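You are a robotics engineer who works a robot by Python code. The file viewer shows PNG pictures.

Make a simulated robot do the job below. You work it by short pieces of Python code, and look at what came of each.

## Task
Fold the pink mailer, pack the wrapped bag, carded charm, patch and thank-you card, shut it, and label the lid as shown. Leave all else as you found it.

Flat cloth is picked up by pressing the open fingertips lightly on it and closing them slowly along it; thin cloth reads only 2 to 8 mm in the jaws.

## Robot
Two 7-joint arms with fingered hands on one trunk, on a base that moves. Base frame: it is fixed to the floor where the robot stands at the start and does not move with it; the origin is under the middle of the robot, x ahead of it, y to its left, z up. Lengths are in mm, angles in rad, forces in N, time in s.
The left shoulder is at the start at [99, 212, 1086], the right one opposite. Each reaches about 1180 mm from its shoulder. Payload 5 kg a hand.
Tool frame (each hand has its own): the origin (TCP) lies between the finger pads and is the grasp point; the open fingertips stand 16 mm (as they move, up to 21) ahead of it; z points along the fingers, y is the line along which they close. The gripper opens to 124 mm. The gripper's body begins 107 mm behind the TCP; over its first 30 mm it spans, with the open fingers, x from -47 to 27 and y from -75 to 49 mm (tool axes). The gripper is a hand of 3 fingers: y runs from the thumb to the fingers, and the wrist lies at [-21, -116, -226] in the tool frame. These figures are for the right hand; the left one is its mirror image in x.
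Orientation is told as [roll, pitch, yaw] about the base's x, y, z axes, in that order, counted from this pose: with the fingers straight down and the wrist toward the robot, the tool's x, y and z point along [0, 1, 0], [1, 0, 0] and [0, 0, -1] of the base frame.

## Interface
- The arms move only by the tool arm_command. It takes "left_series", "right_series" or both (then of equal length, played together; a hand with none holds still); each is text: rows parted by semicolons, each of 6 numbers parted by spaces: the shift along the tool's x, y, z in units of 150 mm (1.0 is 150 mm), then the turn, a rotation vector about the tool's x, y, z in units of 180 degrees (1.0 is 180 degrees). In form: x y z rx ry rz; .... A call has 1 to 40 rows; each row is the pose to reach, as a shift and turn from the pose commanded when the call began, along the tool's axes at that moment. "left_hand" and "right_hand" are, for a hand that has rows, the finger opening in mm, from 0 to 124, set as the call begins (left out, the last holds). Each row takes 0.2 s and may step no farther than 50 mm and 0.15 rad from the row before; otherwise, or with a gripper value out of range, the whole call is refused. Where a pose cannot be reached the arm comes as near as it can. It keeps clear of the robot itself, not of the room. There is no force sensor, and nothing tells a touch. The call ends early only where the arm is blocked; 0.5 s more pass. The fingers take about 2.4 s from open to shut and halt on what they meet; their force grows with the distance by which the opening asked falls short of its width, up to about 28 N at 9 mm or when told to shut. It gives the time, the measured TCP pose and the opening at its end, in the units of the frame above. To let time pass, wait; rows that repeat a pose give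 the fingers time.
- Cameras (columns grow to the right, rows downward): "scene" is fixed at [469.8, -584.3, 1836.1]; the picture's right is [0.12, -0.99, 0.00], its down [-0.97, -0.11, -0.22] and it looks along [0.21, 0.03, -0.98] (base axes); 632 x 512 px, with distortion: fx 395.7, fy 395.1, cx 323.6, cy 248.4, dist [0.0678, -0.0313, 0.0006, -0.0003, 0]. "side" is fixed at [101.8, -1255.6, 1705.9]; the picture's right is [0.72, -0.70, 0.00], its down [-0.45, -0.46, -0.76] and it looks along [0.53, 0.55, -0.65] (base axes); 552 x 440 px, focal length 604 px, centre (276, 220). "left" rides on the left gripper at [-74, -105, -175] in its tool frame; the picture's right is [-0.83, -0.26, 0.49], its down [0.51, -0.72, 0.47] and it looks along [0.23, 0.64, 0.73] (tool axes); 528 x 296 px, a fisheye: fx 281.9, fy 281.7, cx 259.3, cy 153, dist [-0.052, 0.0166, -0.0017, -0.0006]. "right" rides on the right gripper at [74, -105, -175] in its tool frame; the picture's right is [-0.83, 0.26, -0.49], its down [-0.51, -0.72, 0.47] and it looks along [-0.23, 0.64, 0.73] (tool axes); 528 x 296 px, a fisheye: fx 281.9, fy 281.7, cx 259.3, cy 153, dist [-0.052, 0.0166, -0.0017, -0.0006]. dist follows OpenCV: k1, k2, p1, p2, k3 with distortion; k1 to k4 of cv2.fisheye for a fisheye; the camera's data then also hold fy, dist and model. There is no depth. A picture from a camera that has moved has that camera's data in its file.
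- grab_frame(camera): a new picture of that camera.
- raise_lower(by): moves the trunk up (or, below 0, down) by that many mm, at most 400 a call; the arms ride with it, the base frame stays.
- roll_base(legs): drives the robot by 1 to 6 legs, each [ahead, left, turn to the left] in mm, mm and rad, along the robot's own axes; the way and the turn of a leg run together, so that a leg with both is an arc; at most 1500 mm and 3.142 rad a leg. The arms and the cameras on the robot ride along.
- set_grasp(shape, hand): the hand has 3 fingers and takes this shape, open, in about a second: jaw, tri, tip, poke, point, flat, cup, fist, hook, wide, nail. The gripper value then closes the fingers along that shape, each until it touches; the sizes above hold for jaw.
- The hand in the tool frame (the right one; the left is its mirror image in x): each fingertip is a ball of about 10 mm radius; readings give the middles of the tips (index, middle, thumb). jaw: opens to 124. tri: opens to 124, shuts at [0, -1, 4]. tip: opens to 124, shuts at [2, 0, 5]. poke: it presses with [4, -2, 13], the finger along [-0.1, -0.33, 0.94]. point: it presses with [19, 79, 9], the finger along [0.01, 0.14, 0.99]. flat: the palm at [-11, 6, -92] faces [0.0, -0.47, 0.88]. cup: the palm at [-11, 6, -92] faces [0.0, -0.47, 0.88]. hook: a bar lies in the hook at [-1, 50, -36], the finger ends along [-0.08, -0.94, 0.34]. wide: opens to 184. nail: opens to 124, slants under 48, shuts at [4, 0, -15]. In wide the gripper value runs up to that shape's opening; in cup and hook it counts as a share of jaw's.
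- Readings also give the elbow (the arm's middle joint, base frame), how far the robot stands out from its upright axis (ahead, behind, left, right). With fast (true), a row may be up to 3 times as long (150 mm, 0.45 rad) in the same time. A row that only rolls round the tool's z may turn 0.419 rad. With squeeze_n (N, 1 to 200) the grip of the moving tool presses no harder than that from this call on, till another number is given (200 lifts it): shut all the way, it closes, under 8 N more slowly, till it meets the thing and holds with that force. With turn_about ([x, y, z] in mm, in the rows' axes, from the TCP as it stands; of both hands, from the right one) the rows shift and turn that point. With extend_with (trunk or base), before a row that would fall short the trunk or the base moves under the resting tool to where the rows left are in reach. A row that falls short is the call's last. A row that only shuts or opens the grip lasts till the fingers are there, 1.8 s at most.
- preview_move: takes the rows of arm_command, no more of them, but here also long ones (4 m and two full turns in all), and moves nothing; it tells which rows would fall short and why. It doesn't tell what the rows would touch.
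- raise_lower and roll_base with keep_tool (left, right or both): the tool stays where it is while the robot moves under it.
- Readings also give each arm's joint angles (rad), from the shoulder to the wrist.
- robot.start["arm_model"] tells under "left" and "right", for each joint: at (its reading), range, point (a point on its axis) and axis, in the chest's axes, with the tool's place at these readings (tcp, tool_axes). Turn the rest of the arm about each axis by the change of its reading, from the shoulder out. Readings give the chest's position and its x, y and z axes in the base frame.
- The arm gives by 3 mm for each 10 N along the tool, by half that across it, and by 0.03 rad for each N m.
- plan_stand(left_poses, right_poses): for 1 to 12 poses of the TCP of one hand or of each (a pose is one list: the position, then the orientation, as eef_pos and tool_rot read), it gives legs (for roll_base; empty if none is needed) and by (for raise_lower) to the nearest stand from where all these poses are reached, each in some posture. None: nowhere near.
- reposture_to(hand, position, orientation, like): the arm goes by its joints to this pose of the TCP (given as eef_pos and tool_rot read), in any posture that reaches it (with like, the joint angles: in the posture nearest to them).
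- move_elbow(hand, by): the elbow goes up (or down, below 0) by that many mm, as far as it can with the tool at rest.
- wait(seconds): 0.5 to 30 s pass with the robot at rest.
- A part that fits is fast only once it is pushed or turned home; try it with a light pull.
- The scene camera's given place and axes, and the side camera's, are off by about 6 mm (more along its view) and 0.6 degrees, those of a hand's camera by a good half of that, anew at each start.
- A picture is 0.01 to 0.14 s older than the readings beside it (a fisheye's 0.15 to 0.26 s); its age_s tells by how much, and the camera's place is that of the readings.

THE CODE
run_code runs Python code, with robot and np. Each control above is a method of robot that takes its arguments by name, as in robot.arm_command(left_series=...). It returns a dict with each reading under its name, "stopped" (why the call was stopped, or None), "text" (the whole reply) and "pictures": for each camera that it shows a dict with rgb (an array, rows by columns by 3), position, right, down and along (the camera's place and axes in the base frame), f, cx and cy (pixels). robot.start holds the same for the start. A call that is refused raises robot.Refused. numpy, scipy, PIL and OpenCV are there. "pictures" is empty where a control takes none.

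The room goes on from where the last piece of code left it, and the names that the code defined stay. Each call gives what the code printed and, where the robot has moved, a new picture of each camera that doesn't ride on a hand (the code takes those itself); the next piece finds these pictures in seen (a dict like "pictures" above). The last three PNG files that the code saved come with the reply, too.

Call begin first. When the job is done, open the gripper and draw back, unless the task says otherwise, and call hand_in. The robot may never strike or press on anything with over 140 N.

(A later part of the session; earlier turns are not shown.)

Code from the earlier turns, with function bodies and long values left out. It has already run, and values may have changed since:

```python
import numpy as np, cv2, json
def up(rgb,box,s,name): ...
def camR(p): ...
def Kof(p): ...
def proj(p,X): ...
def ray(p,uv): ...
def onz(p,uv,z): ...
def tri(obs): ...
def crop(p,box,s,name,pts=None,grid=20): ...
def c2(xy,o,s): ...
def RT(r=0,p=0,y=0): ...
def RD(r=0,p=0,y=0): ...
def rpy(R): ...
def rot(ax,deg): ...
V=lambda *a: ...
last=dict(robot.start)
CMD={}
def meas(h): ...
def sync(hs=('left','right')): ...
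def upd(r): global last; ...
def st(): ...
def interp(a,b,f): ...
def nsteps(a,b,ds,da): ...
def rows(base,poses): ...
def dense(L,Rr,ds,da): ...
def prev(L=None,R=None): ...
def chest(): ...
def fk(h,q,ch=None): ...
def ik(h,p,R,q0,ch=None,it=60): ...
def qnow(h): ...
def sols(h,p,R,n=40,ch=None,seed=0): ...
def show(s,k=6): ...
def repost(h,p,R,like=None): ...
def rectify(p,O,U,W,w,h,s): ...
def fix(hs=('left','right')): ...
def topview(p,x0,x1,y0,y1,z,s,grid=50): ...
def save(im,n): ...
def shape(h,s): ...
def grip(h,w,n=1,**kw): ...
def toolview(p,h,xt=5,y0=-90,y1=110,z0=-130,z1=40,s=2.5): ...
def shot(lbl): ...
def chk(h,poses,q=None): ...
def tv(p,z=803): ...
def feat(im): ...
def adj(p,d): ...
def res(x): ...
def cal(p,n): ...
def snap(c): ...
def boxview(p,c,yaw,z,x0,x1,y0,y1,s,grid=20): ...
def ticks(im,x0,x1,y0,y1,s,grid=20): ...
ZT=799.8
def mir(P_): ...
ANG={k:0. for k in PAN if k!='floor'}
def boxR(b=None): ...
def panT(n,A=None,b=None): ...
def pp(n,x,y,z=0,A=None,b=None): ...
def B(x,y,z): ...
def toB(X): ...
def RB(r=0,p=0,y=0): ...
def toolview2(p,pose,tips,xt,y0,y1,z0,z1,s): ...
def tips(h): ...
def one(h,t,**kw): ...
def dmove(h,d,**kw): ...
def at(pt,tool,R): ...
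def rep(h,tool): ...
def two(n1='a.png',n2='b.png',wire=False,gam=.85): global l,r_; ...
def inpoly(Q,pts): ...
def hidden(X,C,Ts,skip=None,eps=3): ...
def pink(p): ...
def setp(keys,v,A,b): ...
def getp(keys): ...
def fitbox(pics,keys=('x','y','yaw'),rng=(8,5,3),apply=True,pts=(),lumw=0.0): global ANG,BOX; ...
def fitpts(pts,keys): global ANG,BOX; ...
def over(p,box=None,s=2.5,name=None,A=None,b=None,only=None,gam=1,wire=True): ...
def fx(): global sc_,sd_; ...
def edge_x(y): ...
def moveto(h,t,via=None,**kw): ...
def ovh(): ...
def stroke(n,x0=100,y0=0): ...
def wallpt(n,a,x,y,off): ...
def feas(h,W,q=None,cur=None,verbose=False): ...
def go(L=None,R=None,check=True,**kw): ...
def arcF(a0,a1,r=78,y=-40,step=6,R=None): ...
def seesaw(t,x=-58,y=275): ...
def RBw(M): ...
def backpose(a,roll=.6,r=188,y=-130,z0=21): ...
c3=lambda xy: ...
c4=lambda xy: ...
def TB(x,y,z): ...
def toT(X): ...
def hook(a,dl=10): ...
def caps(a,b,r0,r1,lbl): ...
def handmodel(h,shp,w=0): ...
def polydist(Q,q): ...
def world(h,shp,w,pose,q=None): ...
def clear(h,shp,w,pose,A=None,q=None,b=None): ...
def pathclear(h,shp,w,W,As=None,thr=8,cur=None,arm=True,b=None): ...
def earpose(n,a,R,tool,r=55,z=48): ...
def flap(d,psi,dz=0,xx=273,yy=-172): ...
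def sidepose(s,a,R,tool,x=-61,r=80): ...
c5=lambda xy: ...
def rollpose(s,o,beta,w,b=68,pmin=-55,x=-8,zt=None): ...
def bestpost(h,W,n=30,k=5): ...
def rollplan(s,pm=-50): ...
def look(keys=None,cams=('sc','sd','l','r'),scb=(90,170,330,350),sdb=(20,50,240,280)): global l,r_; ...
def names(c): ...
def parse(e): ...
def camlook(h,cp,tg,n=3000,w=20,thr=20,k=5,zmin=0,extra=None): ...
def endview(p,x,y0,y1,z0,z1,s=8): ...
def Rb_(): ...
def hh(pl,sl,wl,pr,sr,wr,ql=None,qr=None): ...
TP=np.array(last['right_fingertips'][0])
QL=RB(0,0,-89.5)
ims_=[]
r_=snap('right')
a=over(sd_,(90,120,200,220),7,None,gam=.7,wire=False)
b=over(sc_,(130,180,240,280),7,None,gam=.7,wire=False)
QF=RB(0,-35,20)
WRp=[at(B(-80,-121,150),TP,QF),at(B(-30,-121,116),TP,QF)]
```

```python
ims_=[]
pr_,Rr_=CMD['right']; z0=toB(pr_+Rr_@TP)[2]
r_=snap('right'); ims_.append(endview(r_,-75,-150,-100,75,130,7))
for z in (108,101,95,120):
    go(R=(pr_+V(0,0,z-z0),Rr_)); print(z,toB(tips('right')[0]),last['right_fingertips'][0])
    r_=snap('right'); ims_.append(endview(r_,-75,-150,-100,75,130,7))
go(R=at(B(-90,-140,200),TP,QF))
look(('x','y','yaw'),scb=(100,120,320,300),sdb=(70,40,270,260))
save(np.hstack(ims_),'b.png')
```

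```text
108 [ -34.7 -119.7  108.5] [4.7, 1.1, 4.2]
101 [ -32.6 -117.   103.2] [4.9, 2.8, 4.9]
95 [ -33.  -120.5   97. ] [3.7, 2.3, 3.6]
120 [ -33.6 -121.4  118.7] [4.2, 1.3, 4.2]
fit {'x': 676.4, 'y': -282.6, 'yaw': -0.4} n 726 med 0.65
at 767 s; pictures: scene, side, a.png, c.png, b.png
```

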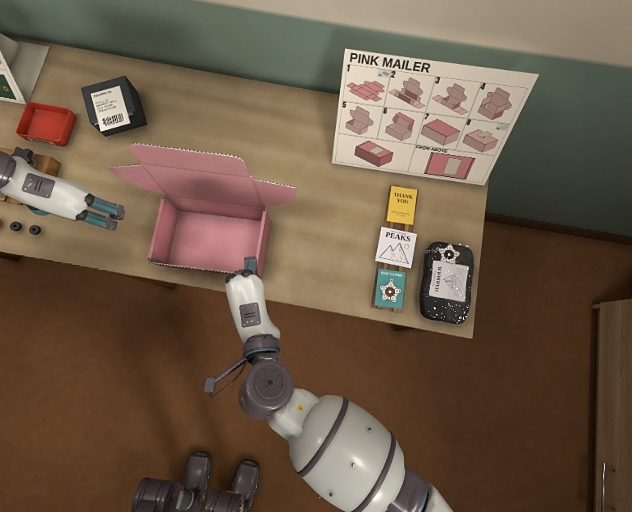

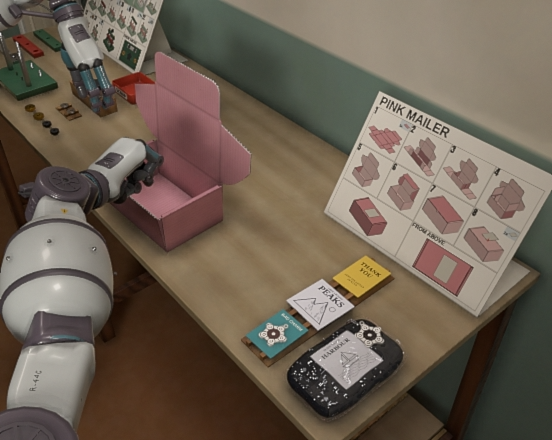

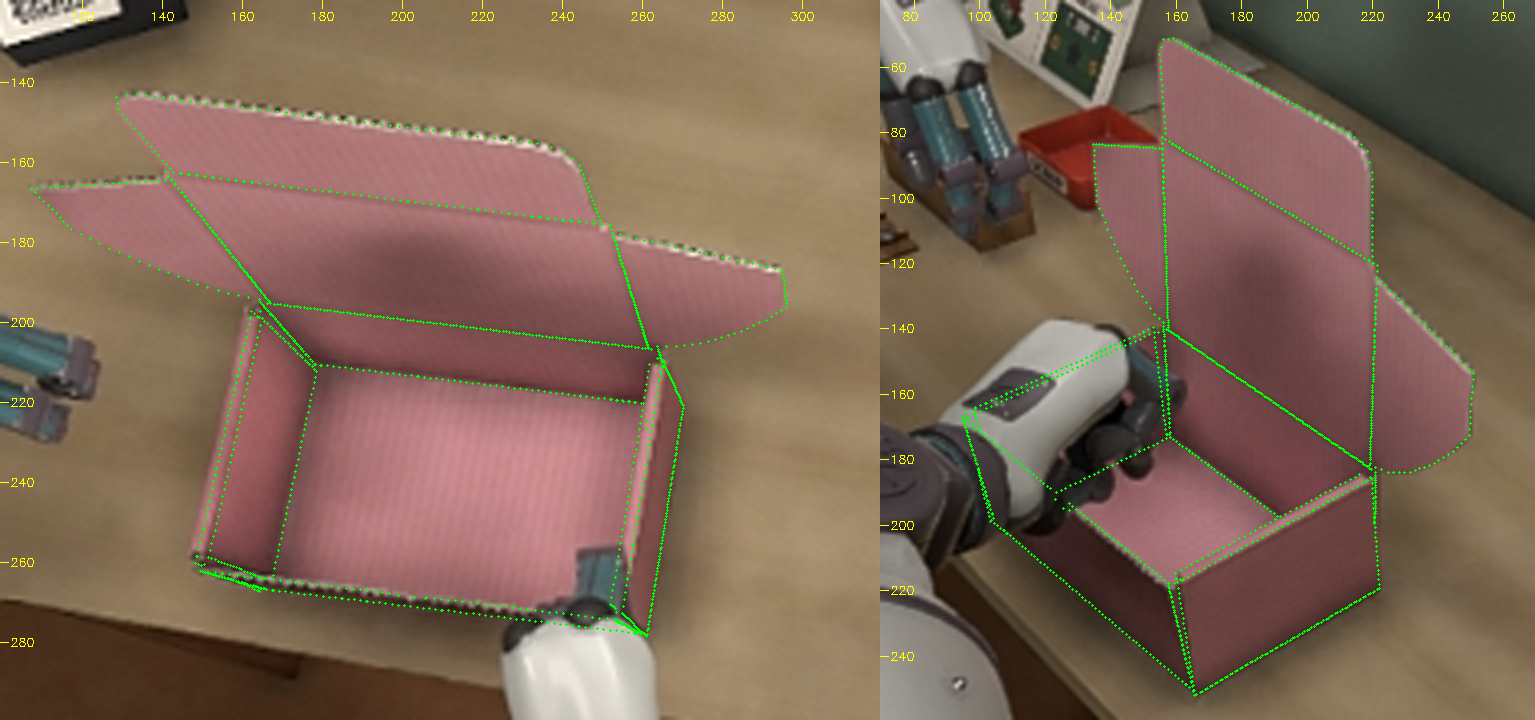

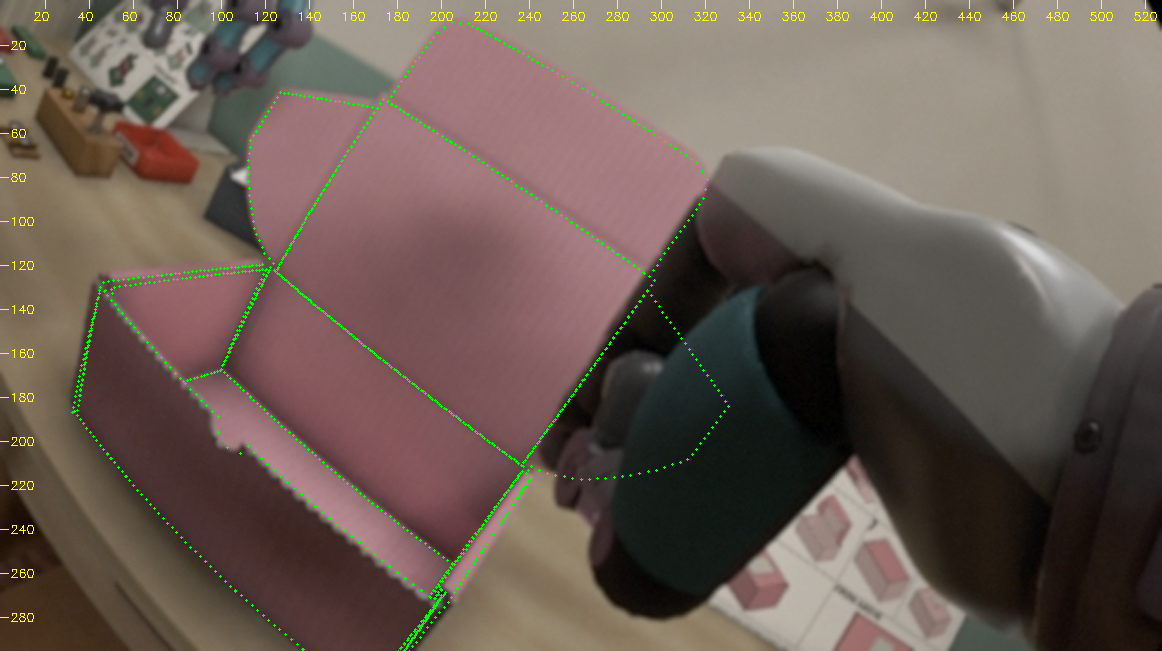

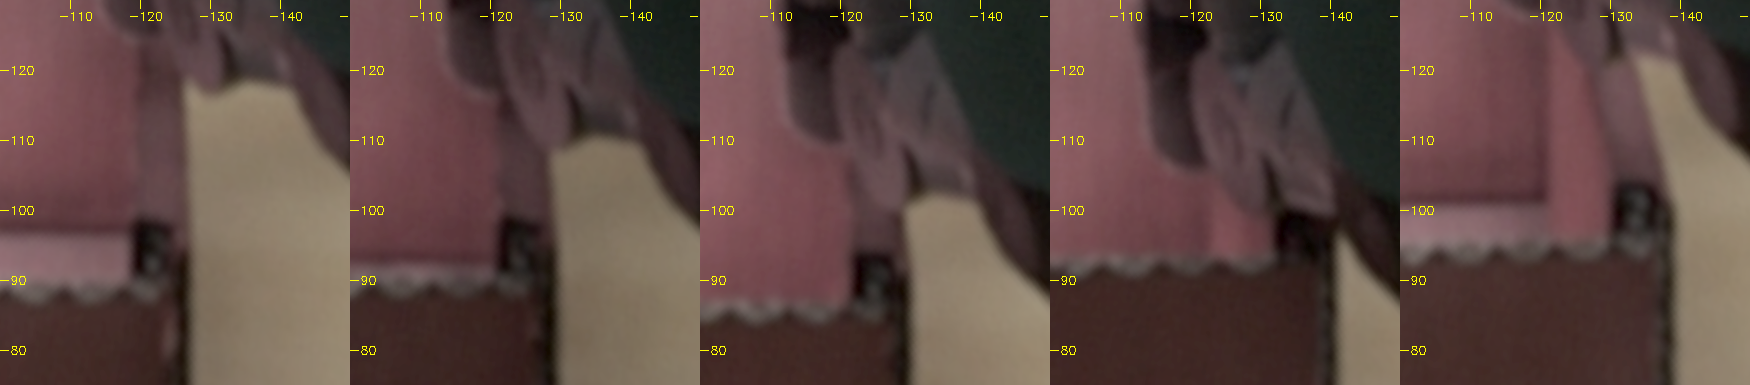

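```python
sync()
shape('right','jaw')
W_=[(V(520,-560,1060),RD(0,-10,20)),(V(640,-900,1010),RD(0,10,10))]
print(feas('right',W_,verbose=True))
go(R=W_,rh=100)
fx(); rA=snap('right'); scG,sdG=sc_,sd_
over(rA,None,2.4,'a.png',gam=.8,wire=False)
a=crop(sc_,(360,170,490,340),6,None); b=crop(sd_,(230,240,420,430),5,None)
save(a,'b.png'); save(b,'c.png'); st()
```

```text
right ok margin 0.29 lowest elbow 1134 [2.05, 1.09, -1.38, 1.1, 1.6, -1.24, -0.24]
True
left [ 657.3  -79.2 1018.5] [ -0.1   0.2 -93. ] w 55.4 jaw err [1.9 0.9 0.2] 0.1
right [ 640.3 -898.9 1009. ] [ 0.6 10.1 10.3] w 98.3 jaw err [ 0.3  1.1 -1. ] 0.6
t 771.7 stopped None
at 772 s; pictures: scene, side, a.png, b.png, c.png
```

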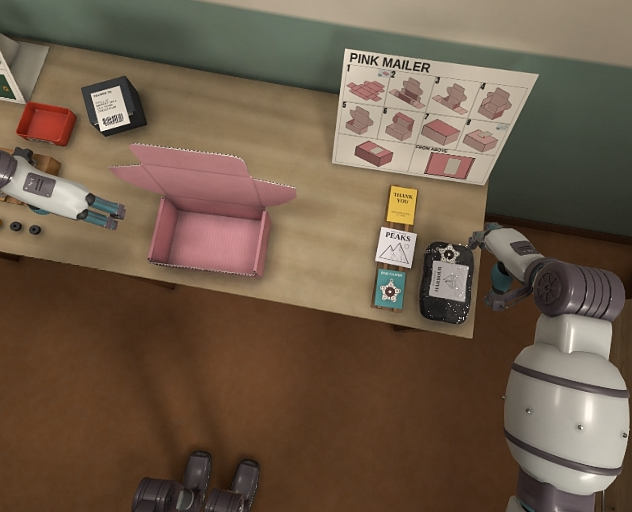

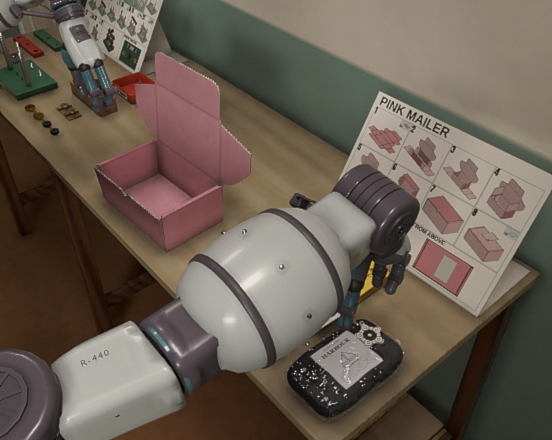

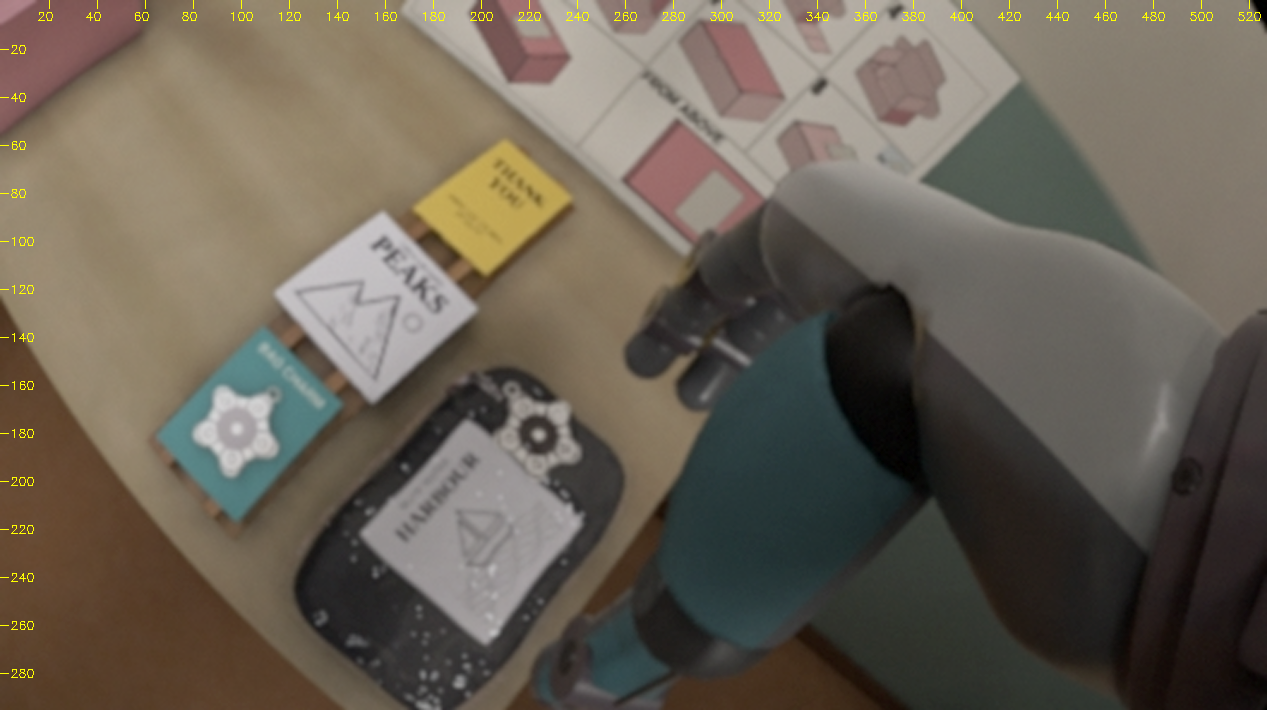

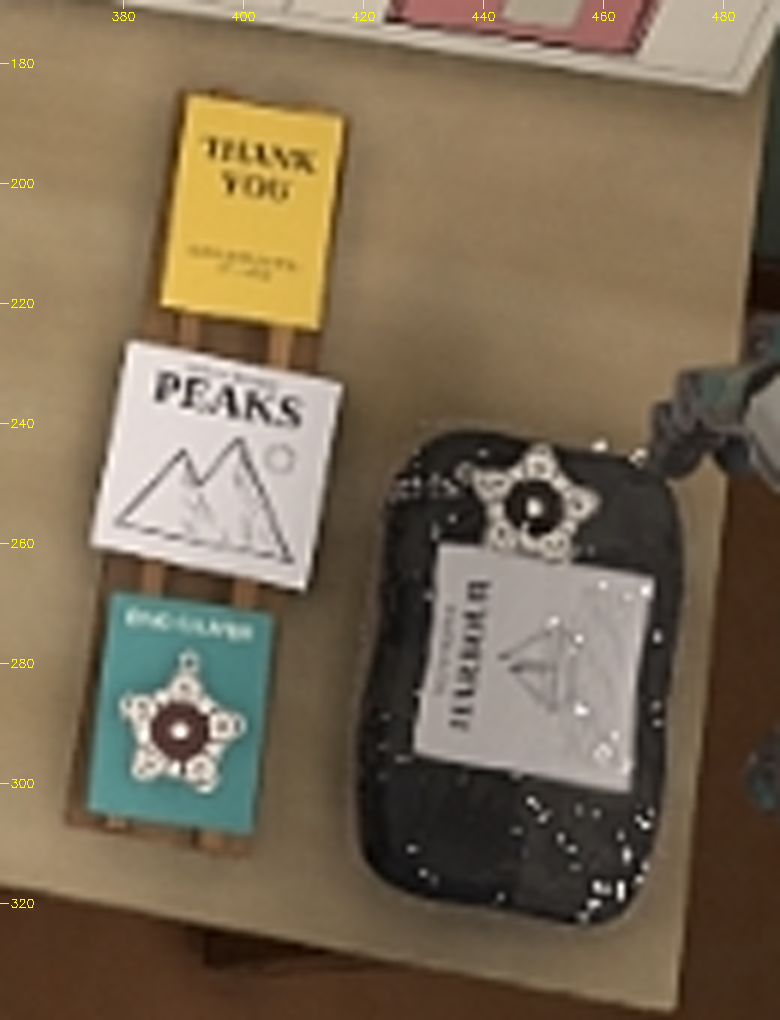

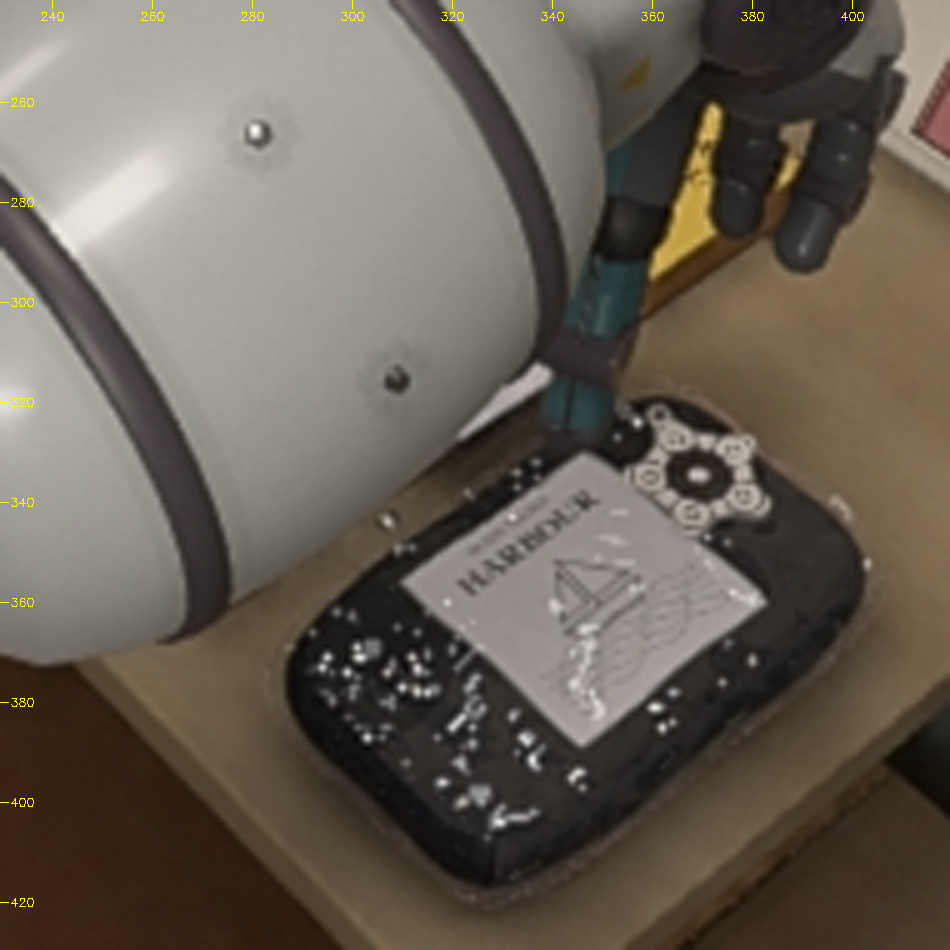

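```python
def px(xy,o,s): return np.array(xy,float)/s+np.array(o)-.5
S1=dict(card=[(187,95),(345,115),(320,329),(161,306)],patch=[(128,340),(343,383),(306,591),(91,546)],charm=[(112,592),(275,613),(253,833),(88,809),(179,730)],bag=[(438,544),(654,577),(630,791),(414,752),(534,507)])
S2=dict(card=[(505,138),(574,203),(488,276),(413,208)],patch=[(383,211),(479,309),(372,404),(274,293)],charm=[(264,325),(343,405),(236,522),(155,437),(237,429)],bag=[(466,417),(584,519),(487,646),(359,533),(539,435)])
S3=dict(card=[(733,511),(782,546),(716,595),(666,557)],patch=[(644,557),(708,612),(637,660),(573,603)],charm=[(566,618),(617,660),(542,716),(492,673),(546,666)],bag=[(585,450),(767,603),(582,746),(402,582),(698,474)])
GD={}
for k in S1:
    GD[k]=[]
    for a,b,c in zip(S1[k],S2[k],S3[k]):
        r=tri([(scG,px(a,(360,170),6)),(rA,px(b,(0,0),2.4)),(sdG,px(c,(230,240),5) if k=='bag' else px(c,(0,0),2))])
        X=r[0] if isinstance(r,tuple) else r; GD[k].append(X); print(k,np.round(X-V(0,0,ZT),1),np.round(r[1],1) if isinstance(r,tuple) else '')
    Q=np.array(GD[k][:4]); GD[k]=np.array(GD[k]); ex=(Q[0]+Q[1]-Q[2]-Q[3])/2; ey=(Q[0]+Q[3]-Q[1]-Q[2])/2
    print('  centre',np.round(Q.mean(0)-V(0,0,ZT),1),'size',np.round([np.linalg.norm(ex),np.linalg.norm(ey)],1),'yaw',np.round(np.degrees([np.arctan2(ex[1],ex[0]),np.arctan2(-ey[0],ey[1])]),1))
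o=camlook('right',V(330,-800,ZT+45),V(600,-800,ZT+20),zmin=90,thr=40,n=6000,w=100)
```

```text
card [ 889.4 -723.7   14.5] [2.1 2.9 1.3]
card [ 884.4 -795.2   15.9] [2.7 5.9 3.7]
card [ 784.4 -790.2   16.6] [1.8 3.8 2.2]
card [ 788.6 -719.7   14.1] [1.5 2.9 1.6]
  centre [ 836.7 -757.2   15.3] size [100.5  71.2] yaw [-2.6 -3.7]
patch [ 770.7 -706.4   16. ] [1.7 3.9 2.4]
patch [ 759.5 -801.    19.9] [1.8 3.9 2.5]
patch [ 666.9 -791.7   17.3] [1.9 3.  1.4]
patch [ 677.3 -697.7   12.8] [1.3 2.7 1.7]
  centre [ 718.6 -749.2   16.5] size [93.5 95. ] yaw [-5.5 -6.5]
charm [ 657.6 -708.4   14.6] [1.2 3.1 2.2]
charm [ 655.1 -778.8   16.2] [1.2 3.2 2.1]
charm [ 560.7 -775.7   15.8] [1.  2.5 1.7]
charm [ 562.8 -705.9   11.6] [0.4 1.6 1.3]
charm [ 600.  -741.1   19.9] [1.2 3.8 2.8]
  centre [ 609.  -742.2   14.5] size [94.7 70.2] yaw [-1.7 -1.9]
bag [ 688.6 -840.1   42.8] [1.9 2.8 0.9]
bag [ 683.5 -928.1   44.8] [1.  2.7 2.1]
bag [ 592.8 -922.    45.3] [1.9 2.9 1.4]
bag [ 599.4 -834.2   41.9] [1.  2.4 1.5]
bag [ 706.8 -877.8   47.8] [2.  3.2 1.5]
  centre [ 641.1 -881.1   43.7] size [90.1 88.1] yaw [-3.8 -3.8]
[-152. -611.   92.] [-55. -45.  36.] [ 1.5  1.6 -1.6  1.8 -1.2 -0.8  2.1]
[-146. -597.   92.] [-54. -46.  39.] [ 1.4  1.5 -1.5  1.8 -1.3 -0.8  2.2]
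[-154. -614.   95.] [-64. -34.  37.] [ 1.5  1.6 -1.6  1.9 -1.1 -0.8  1.7]
[-152. -613.   91.] [-42. -57.  28.] [ 1.4  1.5 -1.6  1.8 -1.3 -0.9  2.4]
[-150. -608.   93.] [-66. -28.  39.] [ 1.5  1.6 -1.6  1.9 -1.  -0.7  1.5]
at 772 s; pictures: none, as the robot has not moved
```

```python
def ex_(p,R):
    X,r,lb=world('right','jaw',40,(p,R),None); return ((X[:,0]+r<500)|(X[:,2]-r>ZT+75)).all()
o=camlook('right',V(320,-770,ZT+50),V(600,-790,ZT+20),zmin=40,thr=30,n=8000,w=40,extra=ex_,k=3)
t_=o[0]; W_=[(V(520,-880,1030),RD(-20,-15,25)),(t_[0]+V(-20,0,80),t_[1]),t_]
print(feas('right',W_,verbose=True))
```

```text
[-213. -655.   42.] [-24. -48. -10.] [ 1.5  1.6 -1.7  1.9 -0.7 -1.1  2.1]
[-171. -605.   77.] [-49. -43.  24.] [ 1.5  1.6 -1.6  1.9 -1.  -0.8  1.9]
[-177. -614.   79.] [-60. -29.  26.] [ 1.6  1.6 -1.6  2.  -0.7 -0.9  1.4]
right ok margin 0.26 lowest elbow 1178 [2.11, 1.56, -2.31, 1.93, -0.7, -1.06, 2.06]
True
at 772 s; pictures: none, as the robot has not moved
```

```python
t_=o[2]; W_=[(V(520,-880,1030),RD(-20,-15,25)),(t_[0]+V(-20,0,80),t_[1]),t_]
print(feas('right',W_,verbose=True))
go(R=W_,rh=40)
rB=snap('right')
over(rB,None,2.4,'b.png',gam=.7,wire=False)
def frontview(p,x,y0,y1,z0,z1,s=5):
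    im=rectify(p,V(x,y1,ZT+z1),V(0,-1,0),V(0,0,-1),y1-y0,z1-z0,s).copy()
    im=np.clip((im/255.)**0.6*255,0,255).astype(np.uint8)
    for y in range(int(np.ceil(y0/20))*20,y1,20):
        X=int((y1-y)*s); cv2.line(im,(X,0),(X,8),(255,255,0),1); cv2.putText(im,str(y),(X-16,20),0,.4,(255,255,0),1)
    for z in range(int(np.ceil(z0/10))*10,z1,10):
        Y=int((z1-z)*s); cv2.line(im,(0,Y),(8,Y),(255,255,0),1); cv2.putText(im,str(z),(10,Y+4),0,.4,(255,255,0),1)
    return im
save(frontview(rB,560,-970,-680,-30,80,6),'a.png'); print(rB['position'])
```

```text
right ok margin 0.41 lowest elbow 1180 [1.89, 1.55, -1.98, 1.98, -0.72, -0.87, 1.41]
True
[ 321.7 -779.3  849. ]
at 776 s; pictures: scene, side, b.png, a.png
```

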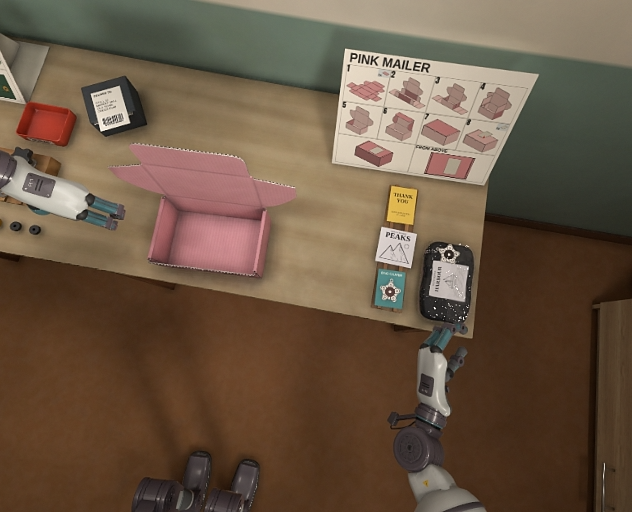

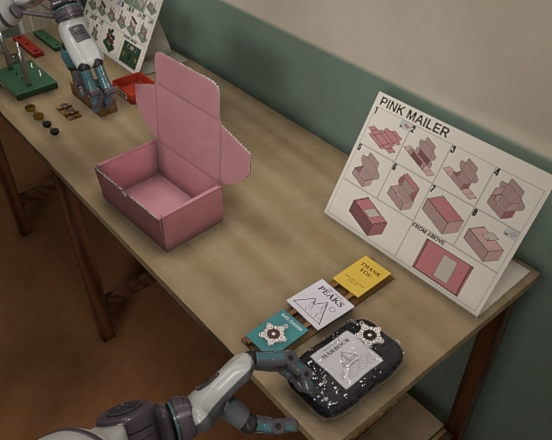

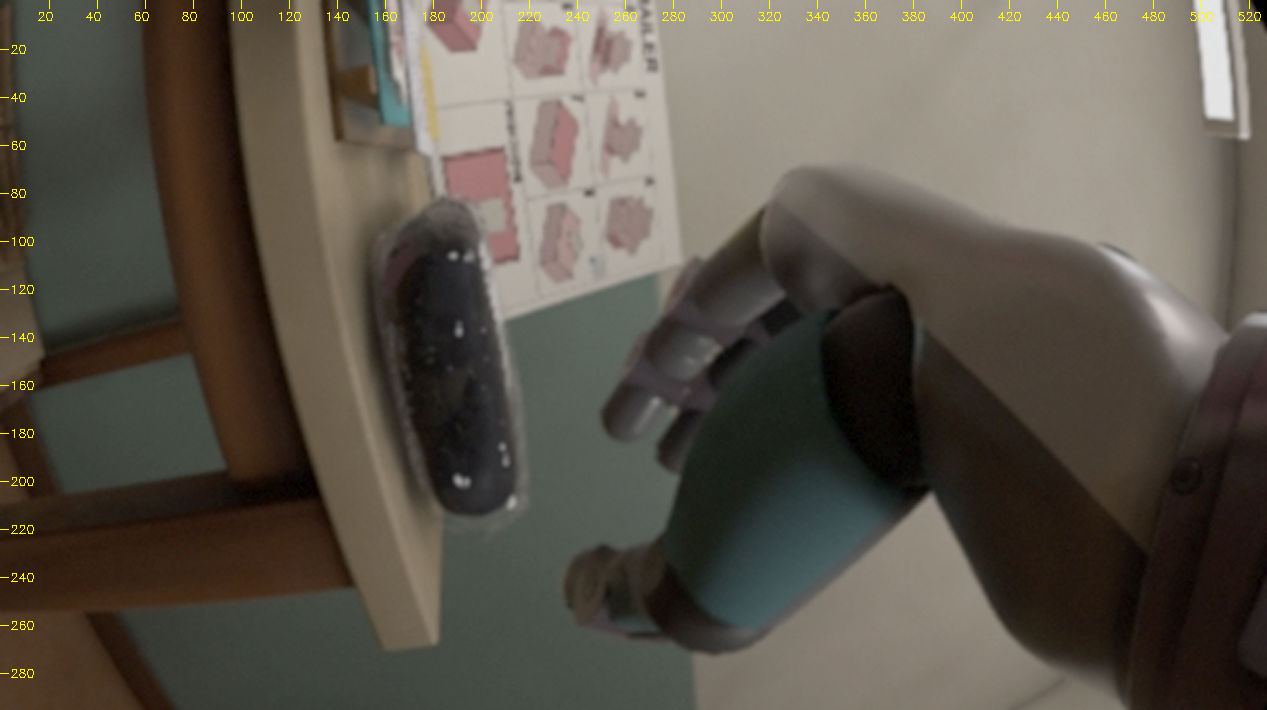

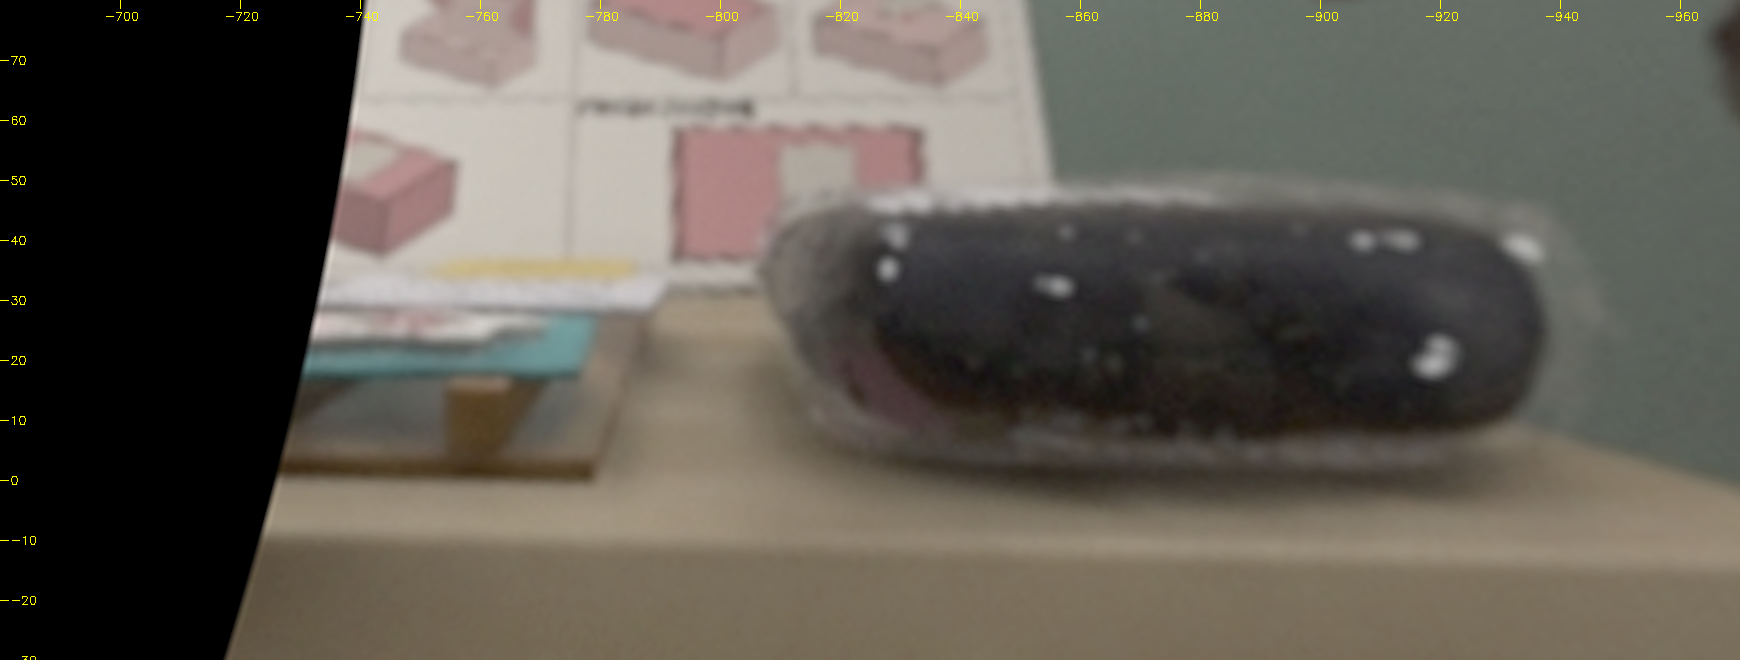

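```python
fx()
a=topview(scG,510,790,-980,-790,ZT+25,4,grid=20); b=topview(rA,510,790,-980,-790,ZT+25,4,grid=20)
save((np.clip((np.hstack([a,b])/255.)**.7,0,1)*255).astype(np.uint8),'a.png')
a=topview(sc_,540,910,-830,-670,ZT+17,3,grid=20); b=topview(sd_,540,910,-830,-670,ZT+17,3,grid=20); c=topview(rA,540,910,-830,-670,ZT+17,3,grid=20)
save(np.hstack([a,b,c]),'b.png')
```

```text
at 776 s; pictures: a.png, b.png
```

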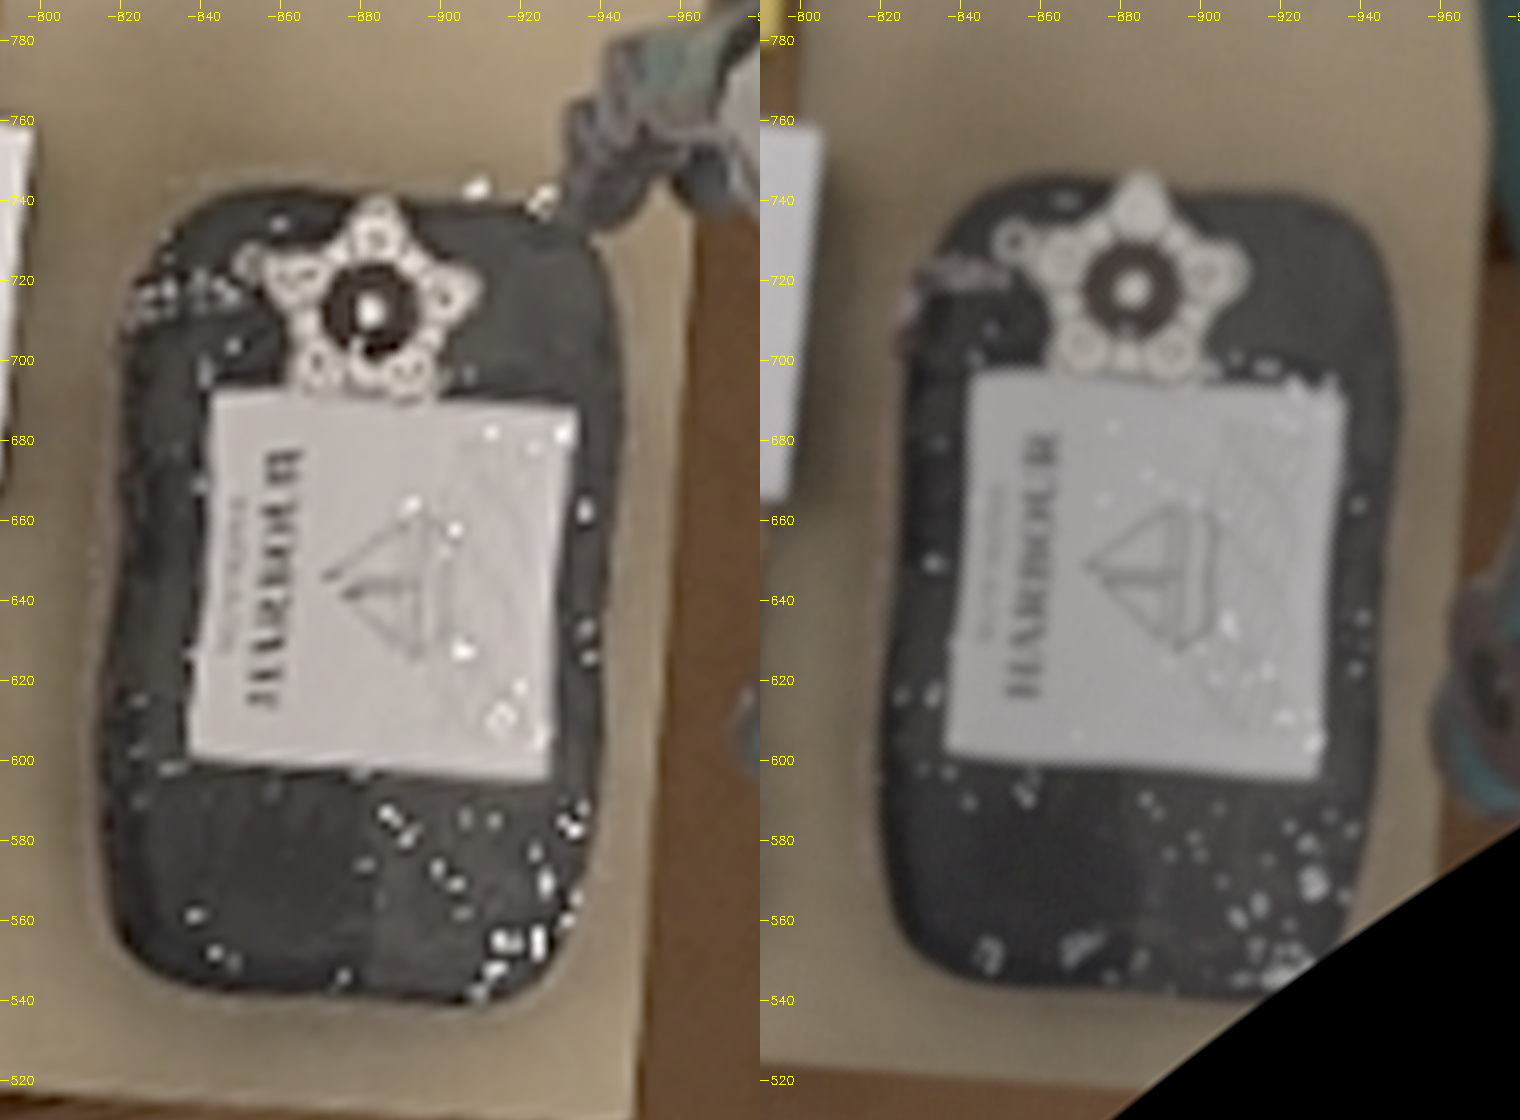

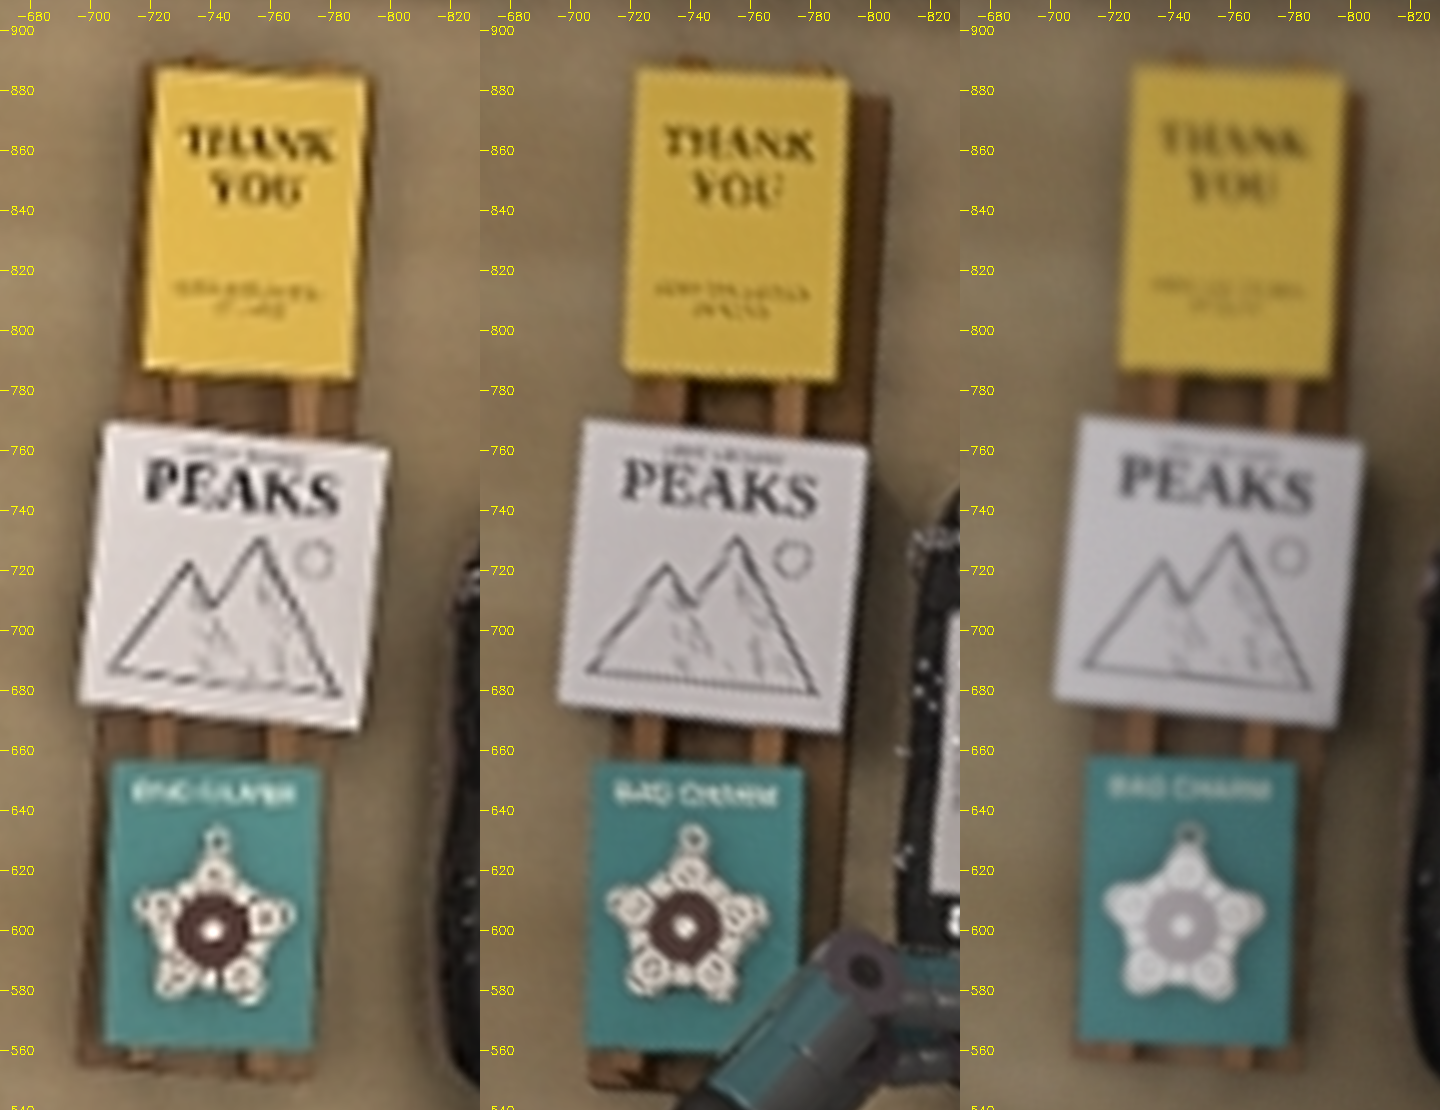

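```python
sync(); fx(); fitbox([sc_,sd_],('x','y','yaw')); 
BG=V(640.5,-880,ZT+24)
QG=RD(0,0,87); PG=(V(635,-880,ZT+28),QG)
Wb=[(PG[0]+V(0,0,110),QG),PG,(PG[0]+V(0,0,170),QG),(V(600,-560,ZT+210),RD(0,-5,40)),(B(-15,0,190),RB(0,-15,0)),(B(0,0,50),RB(0,-20,0))]
o=bestpost('right',Wb)
W0=[(V(470,-860,1010),RD(-20,-15,35)),(V(600,-870,1000),RD(0,0,80))]
print(feas('right',W0+Wb,verbose=True))
for pi_ in (0,-10,-15,-20,-25,-30):
  for ro in (0,15):
    for z in (40,60,80,100):
        best=max((min(v for k,v in clear('right','jaw',122,(B(x,0,z),RB(ro,pi_,0)),ANG,None,None).items() if k[1]!='table'),x) for x in np.arange(-10,11,1.))
        print('(%d,%d,%d): %.1f@%d'%(pi_,ro,z,*best),end='  ')
    print()
```

```text
fit {'x': 676.3, 'y': -281.0, 'yaw': -0.7} n 467 med 0.76
infeasible right waypoint 2 [1.99, 0.64, -0.92, 0.16, 1.56, -1.87, -1.99]
False
(0,0,40): -2.7@0  (0,0,60): -1.2@0  (0,0,80): 0.1@1  (0,0,100): 3.3@0  
(0,15,40): -3.1@0  (0,15,60): -1.5@0  (0,15,80): 0.1@0  (0,15,100): 2.8@0  
(-10,0,40): -1.9@1  (-10,0,60): -0.6@1  (-10,0,80): 0.9@2  (-10,0,100): 3.3@1  
(-10,15,40): -2.5@1  (-10,15,60): -0.8@1  (-10,15,80): 0.6@1  (-10,15,100): 2.7@1  
(-15,0,40): -1.2@2  (-15,0,60): -0.0@2  (-15,0,80): 1.3@3  (-15,0,100): 4.4@2  
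(-15,15,40): -2.1@1  (-15,15,60): -0.7@2  (-15,15,80): 1.0@2  (-15,15,100): 3.0@2  
(-20,0,40): -0.8@3  (-20,0,60): 1.2@3  (-20,0,80): 2.4@3  (-20,0,100): 4.5@4  
(-20,15,40): -1.7@3  (-20,15,60): 0.3@2  (-20,15,80): 1.6@3  (-20,15,100): 3.8@3  
(-25,0,40): -5.8@10  (-25,0,60): 0.6@6  (-25,0,80): 3.9@5  (-25,0,100): 6.1@5  
(-25,15,40): -5.7@9  (-25,15,60): -0.8@5  (-25,15,80): 2.8@4  (-25,15,100): 5.1@4  
(-30,0,40): -10.8@10  (-30,0,60): 0.0@10  (-30,0,80): 4.0@8  (-30,0,100): 7.4@6  
(-30,15,40): -11.0@10  (-30,15,60): -1.9@9  (-30,15,80): 1.7@8  (-30,15,100): 5.9@6
at 776 s; pictures: none, as the robot has not moved
```

```python
WLp=[(V(520,20,1060),RD(0,0,-70)),(V(400,130,1090),RD(0,-10,-40))]
WRp=[(V(440,-860,1000),RD(-40,-20,30)),(V(400,-700,1080),RD(0,-10,45))]
print(feas('left',WLp,verbose=True),feas('right',WRp,verbose=True))
go(L=WLp,R=WRp)
print({k:v for k,v in last.items() if 'base' in k or 'stand' in k or 'chest' in k})
upd(robot.roll_base(legs=[[140,-160,0]])); sync(); st()
print({k:v for k,v in last.items() if 'base' in k or 'stand' in k or 'chest' in k})
o=bestpost('right',Wb)
W0=[(V(600,-870,1020),RD(0,0,80))]
print(feas('right',W0+Wb,verbose=True))
```

```text
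left ok margin 0.27 lowest elbow 1173 [1.97, 1.74, -1.24, 2.24, 1.83, -0.91, -0.16]
right ok margin 0.37 lowest elbow 1196 [1.16, 1.71, -0.55, 2.01, 2.15, -0.9, -0.62]
True True
{'stands out': [654.0, 272.0, 770.0, 768.0], 'chest position': [-99.0, -238.1, 1211.8], 'chest axes': [[0.8656, -0.0479, -0.4985], [0.0552, 0.9985, 0.0], [0.4978, -0.0275, 0.8669]]}
left [ 529.4  -33.7 1091.2] [ -0.1 -10.3 -39.9] w 55.6 jaw err [0. 0. 0.] 0.0
right [ 528.8 -864.3 1080. ] [ -0.1 -10.1  44.8] w 40.9 jaw err [0. 0. 0.] 0.0
t 781.3 stopped None
{'stands out': [652.0, 273.0, 772.0, 767.0], 'chest position': [28.0, -401.6, 1212.4], 'chest axes': [[0.8663, -0.0483, -0.4972], [0.0549, 0.9985, -0.0013], [0.4965, -0.0262, 0.8676]]}
0.16 940 [1.41, 1.08, -0.68, 1.49, 1.87, -1.63, -1.25] [1.48, 0.27, -1.35, 1.93, 0.04, -1.63, 1.33]
0.13 898 [1.3, 0.99, -0.45, 1.49, 1.75, -1.74, -1.22] [1.36, 0.24, -1.22, 1.93, -0.05, -1.63, 1.21]
0.12 888 [1.28, 0.97, -0.41, 1.49, 1.73, -1.77, -1.22] [1.34, 0.23, -1.2, 1.93, -0.07, -1.62, 1.18]
0.10 867 [1.24, 0.91, -0.3, 1.49, 1.66, -1.84, -1.21] [1.28, 0.2, -1.13, 1.93, -0.12, -1.62, 1.11]
right ok margin 0.16 lowest elbow 943 [1.49, 0.27, -1.35, 1.93, 0.04, -1.63, 1.34]
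True
at 781 s; pictures: scene, side
```

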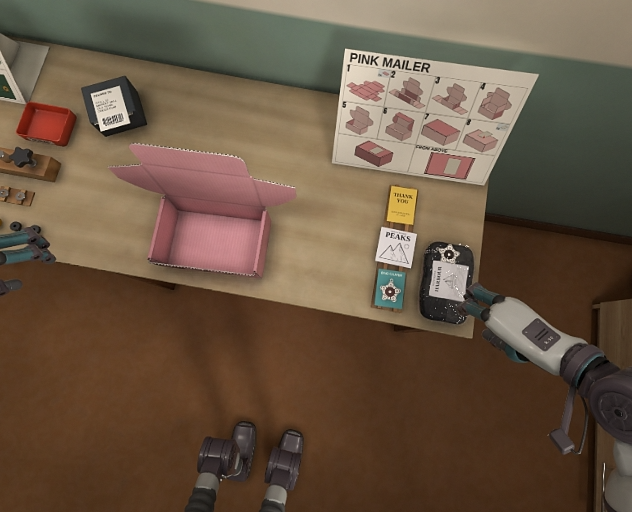

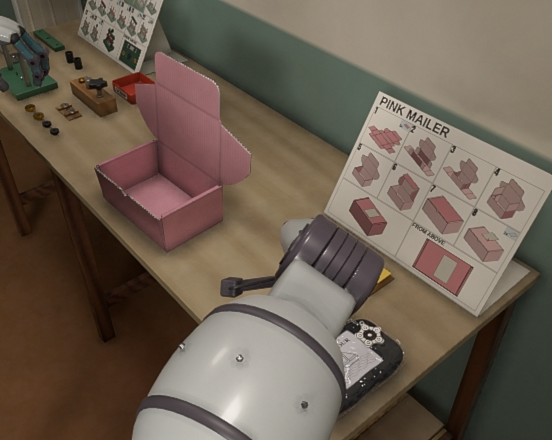

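```python
print(onz(sc_,(597,305),850),onz(sc_,(597,305),1000), last['right_elbow'])
shape('right','wide')
go(R=[(V(600,-875,1010),RD(0,0,80)),(PG[0]+V(0,0,55),QG)],rh=140); fix(['right'])
st(); print(last['right_fingertips'],np.round(tips('right')-V(0,0,ZT),1).tolist(),last['right_elbow'],qnow('right'))
fx(); r_=snap('right')
over(r_,None,2.4,'a.png',gam=.7,wire=False)
a=crop(sc_,(360,200,520,350),5,None); b=crop(sd_,(230,280,420,430),5,None); save(np.hstack([a,b]),'b.png')
```

```text
[  621.6 -1229.6   850. ] [  597.8 -1130.5  1000. ] [6.2, -1092.1, 1244.0]
left [ 530.2  -35.9 1090. ] [ -0.1 -10.2 -40. ] w 55.6 jaw err [ 0.8 -2.2 -1.2] 0.1
right [ 633.  -881.7  882.3] [-0.1  0.  87. ] w 138.0 wide err [-2.  -1.7 -0.5] 0.1
t 786.3 stopped None
[[7.8, 80.0, 0.6], [-15.9, 80.7, 0.7], [-0.1, -81.0, -2.0]] [[629.4, -801.4, 81.9], [653.1, -801.9, 81.8], [628.9, -962.6, 84.5]] [211.0, -1037.7, 1061.7] [ 1.4  1.1 -0.7  1.5  1.9 -1.5 -1.3]
at 786 s; pictures: scene, side, a.png, b.png
```

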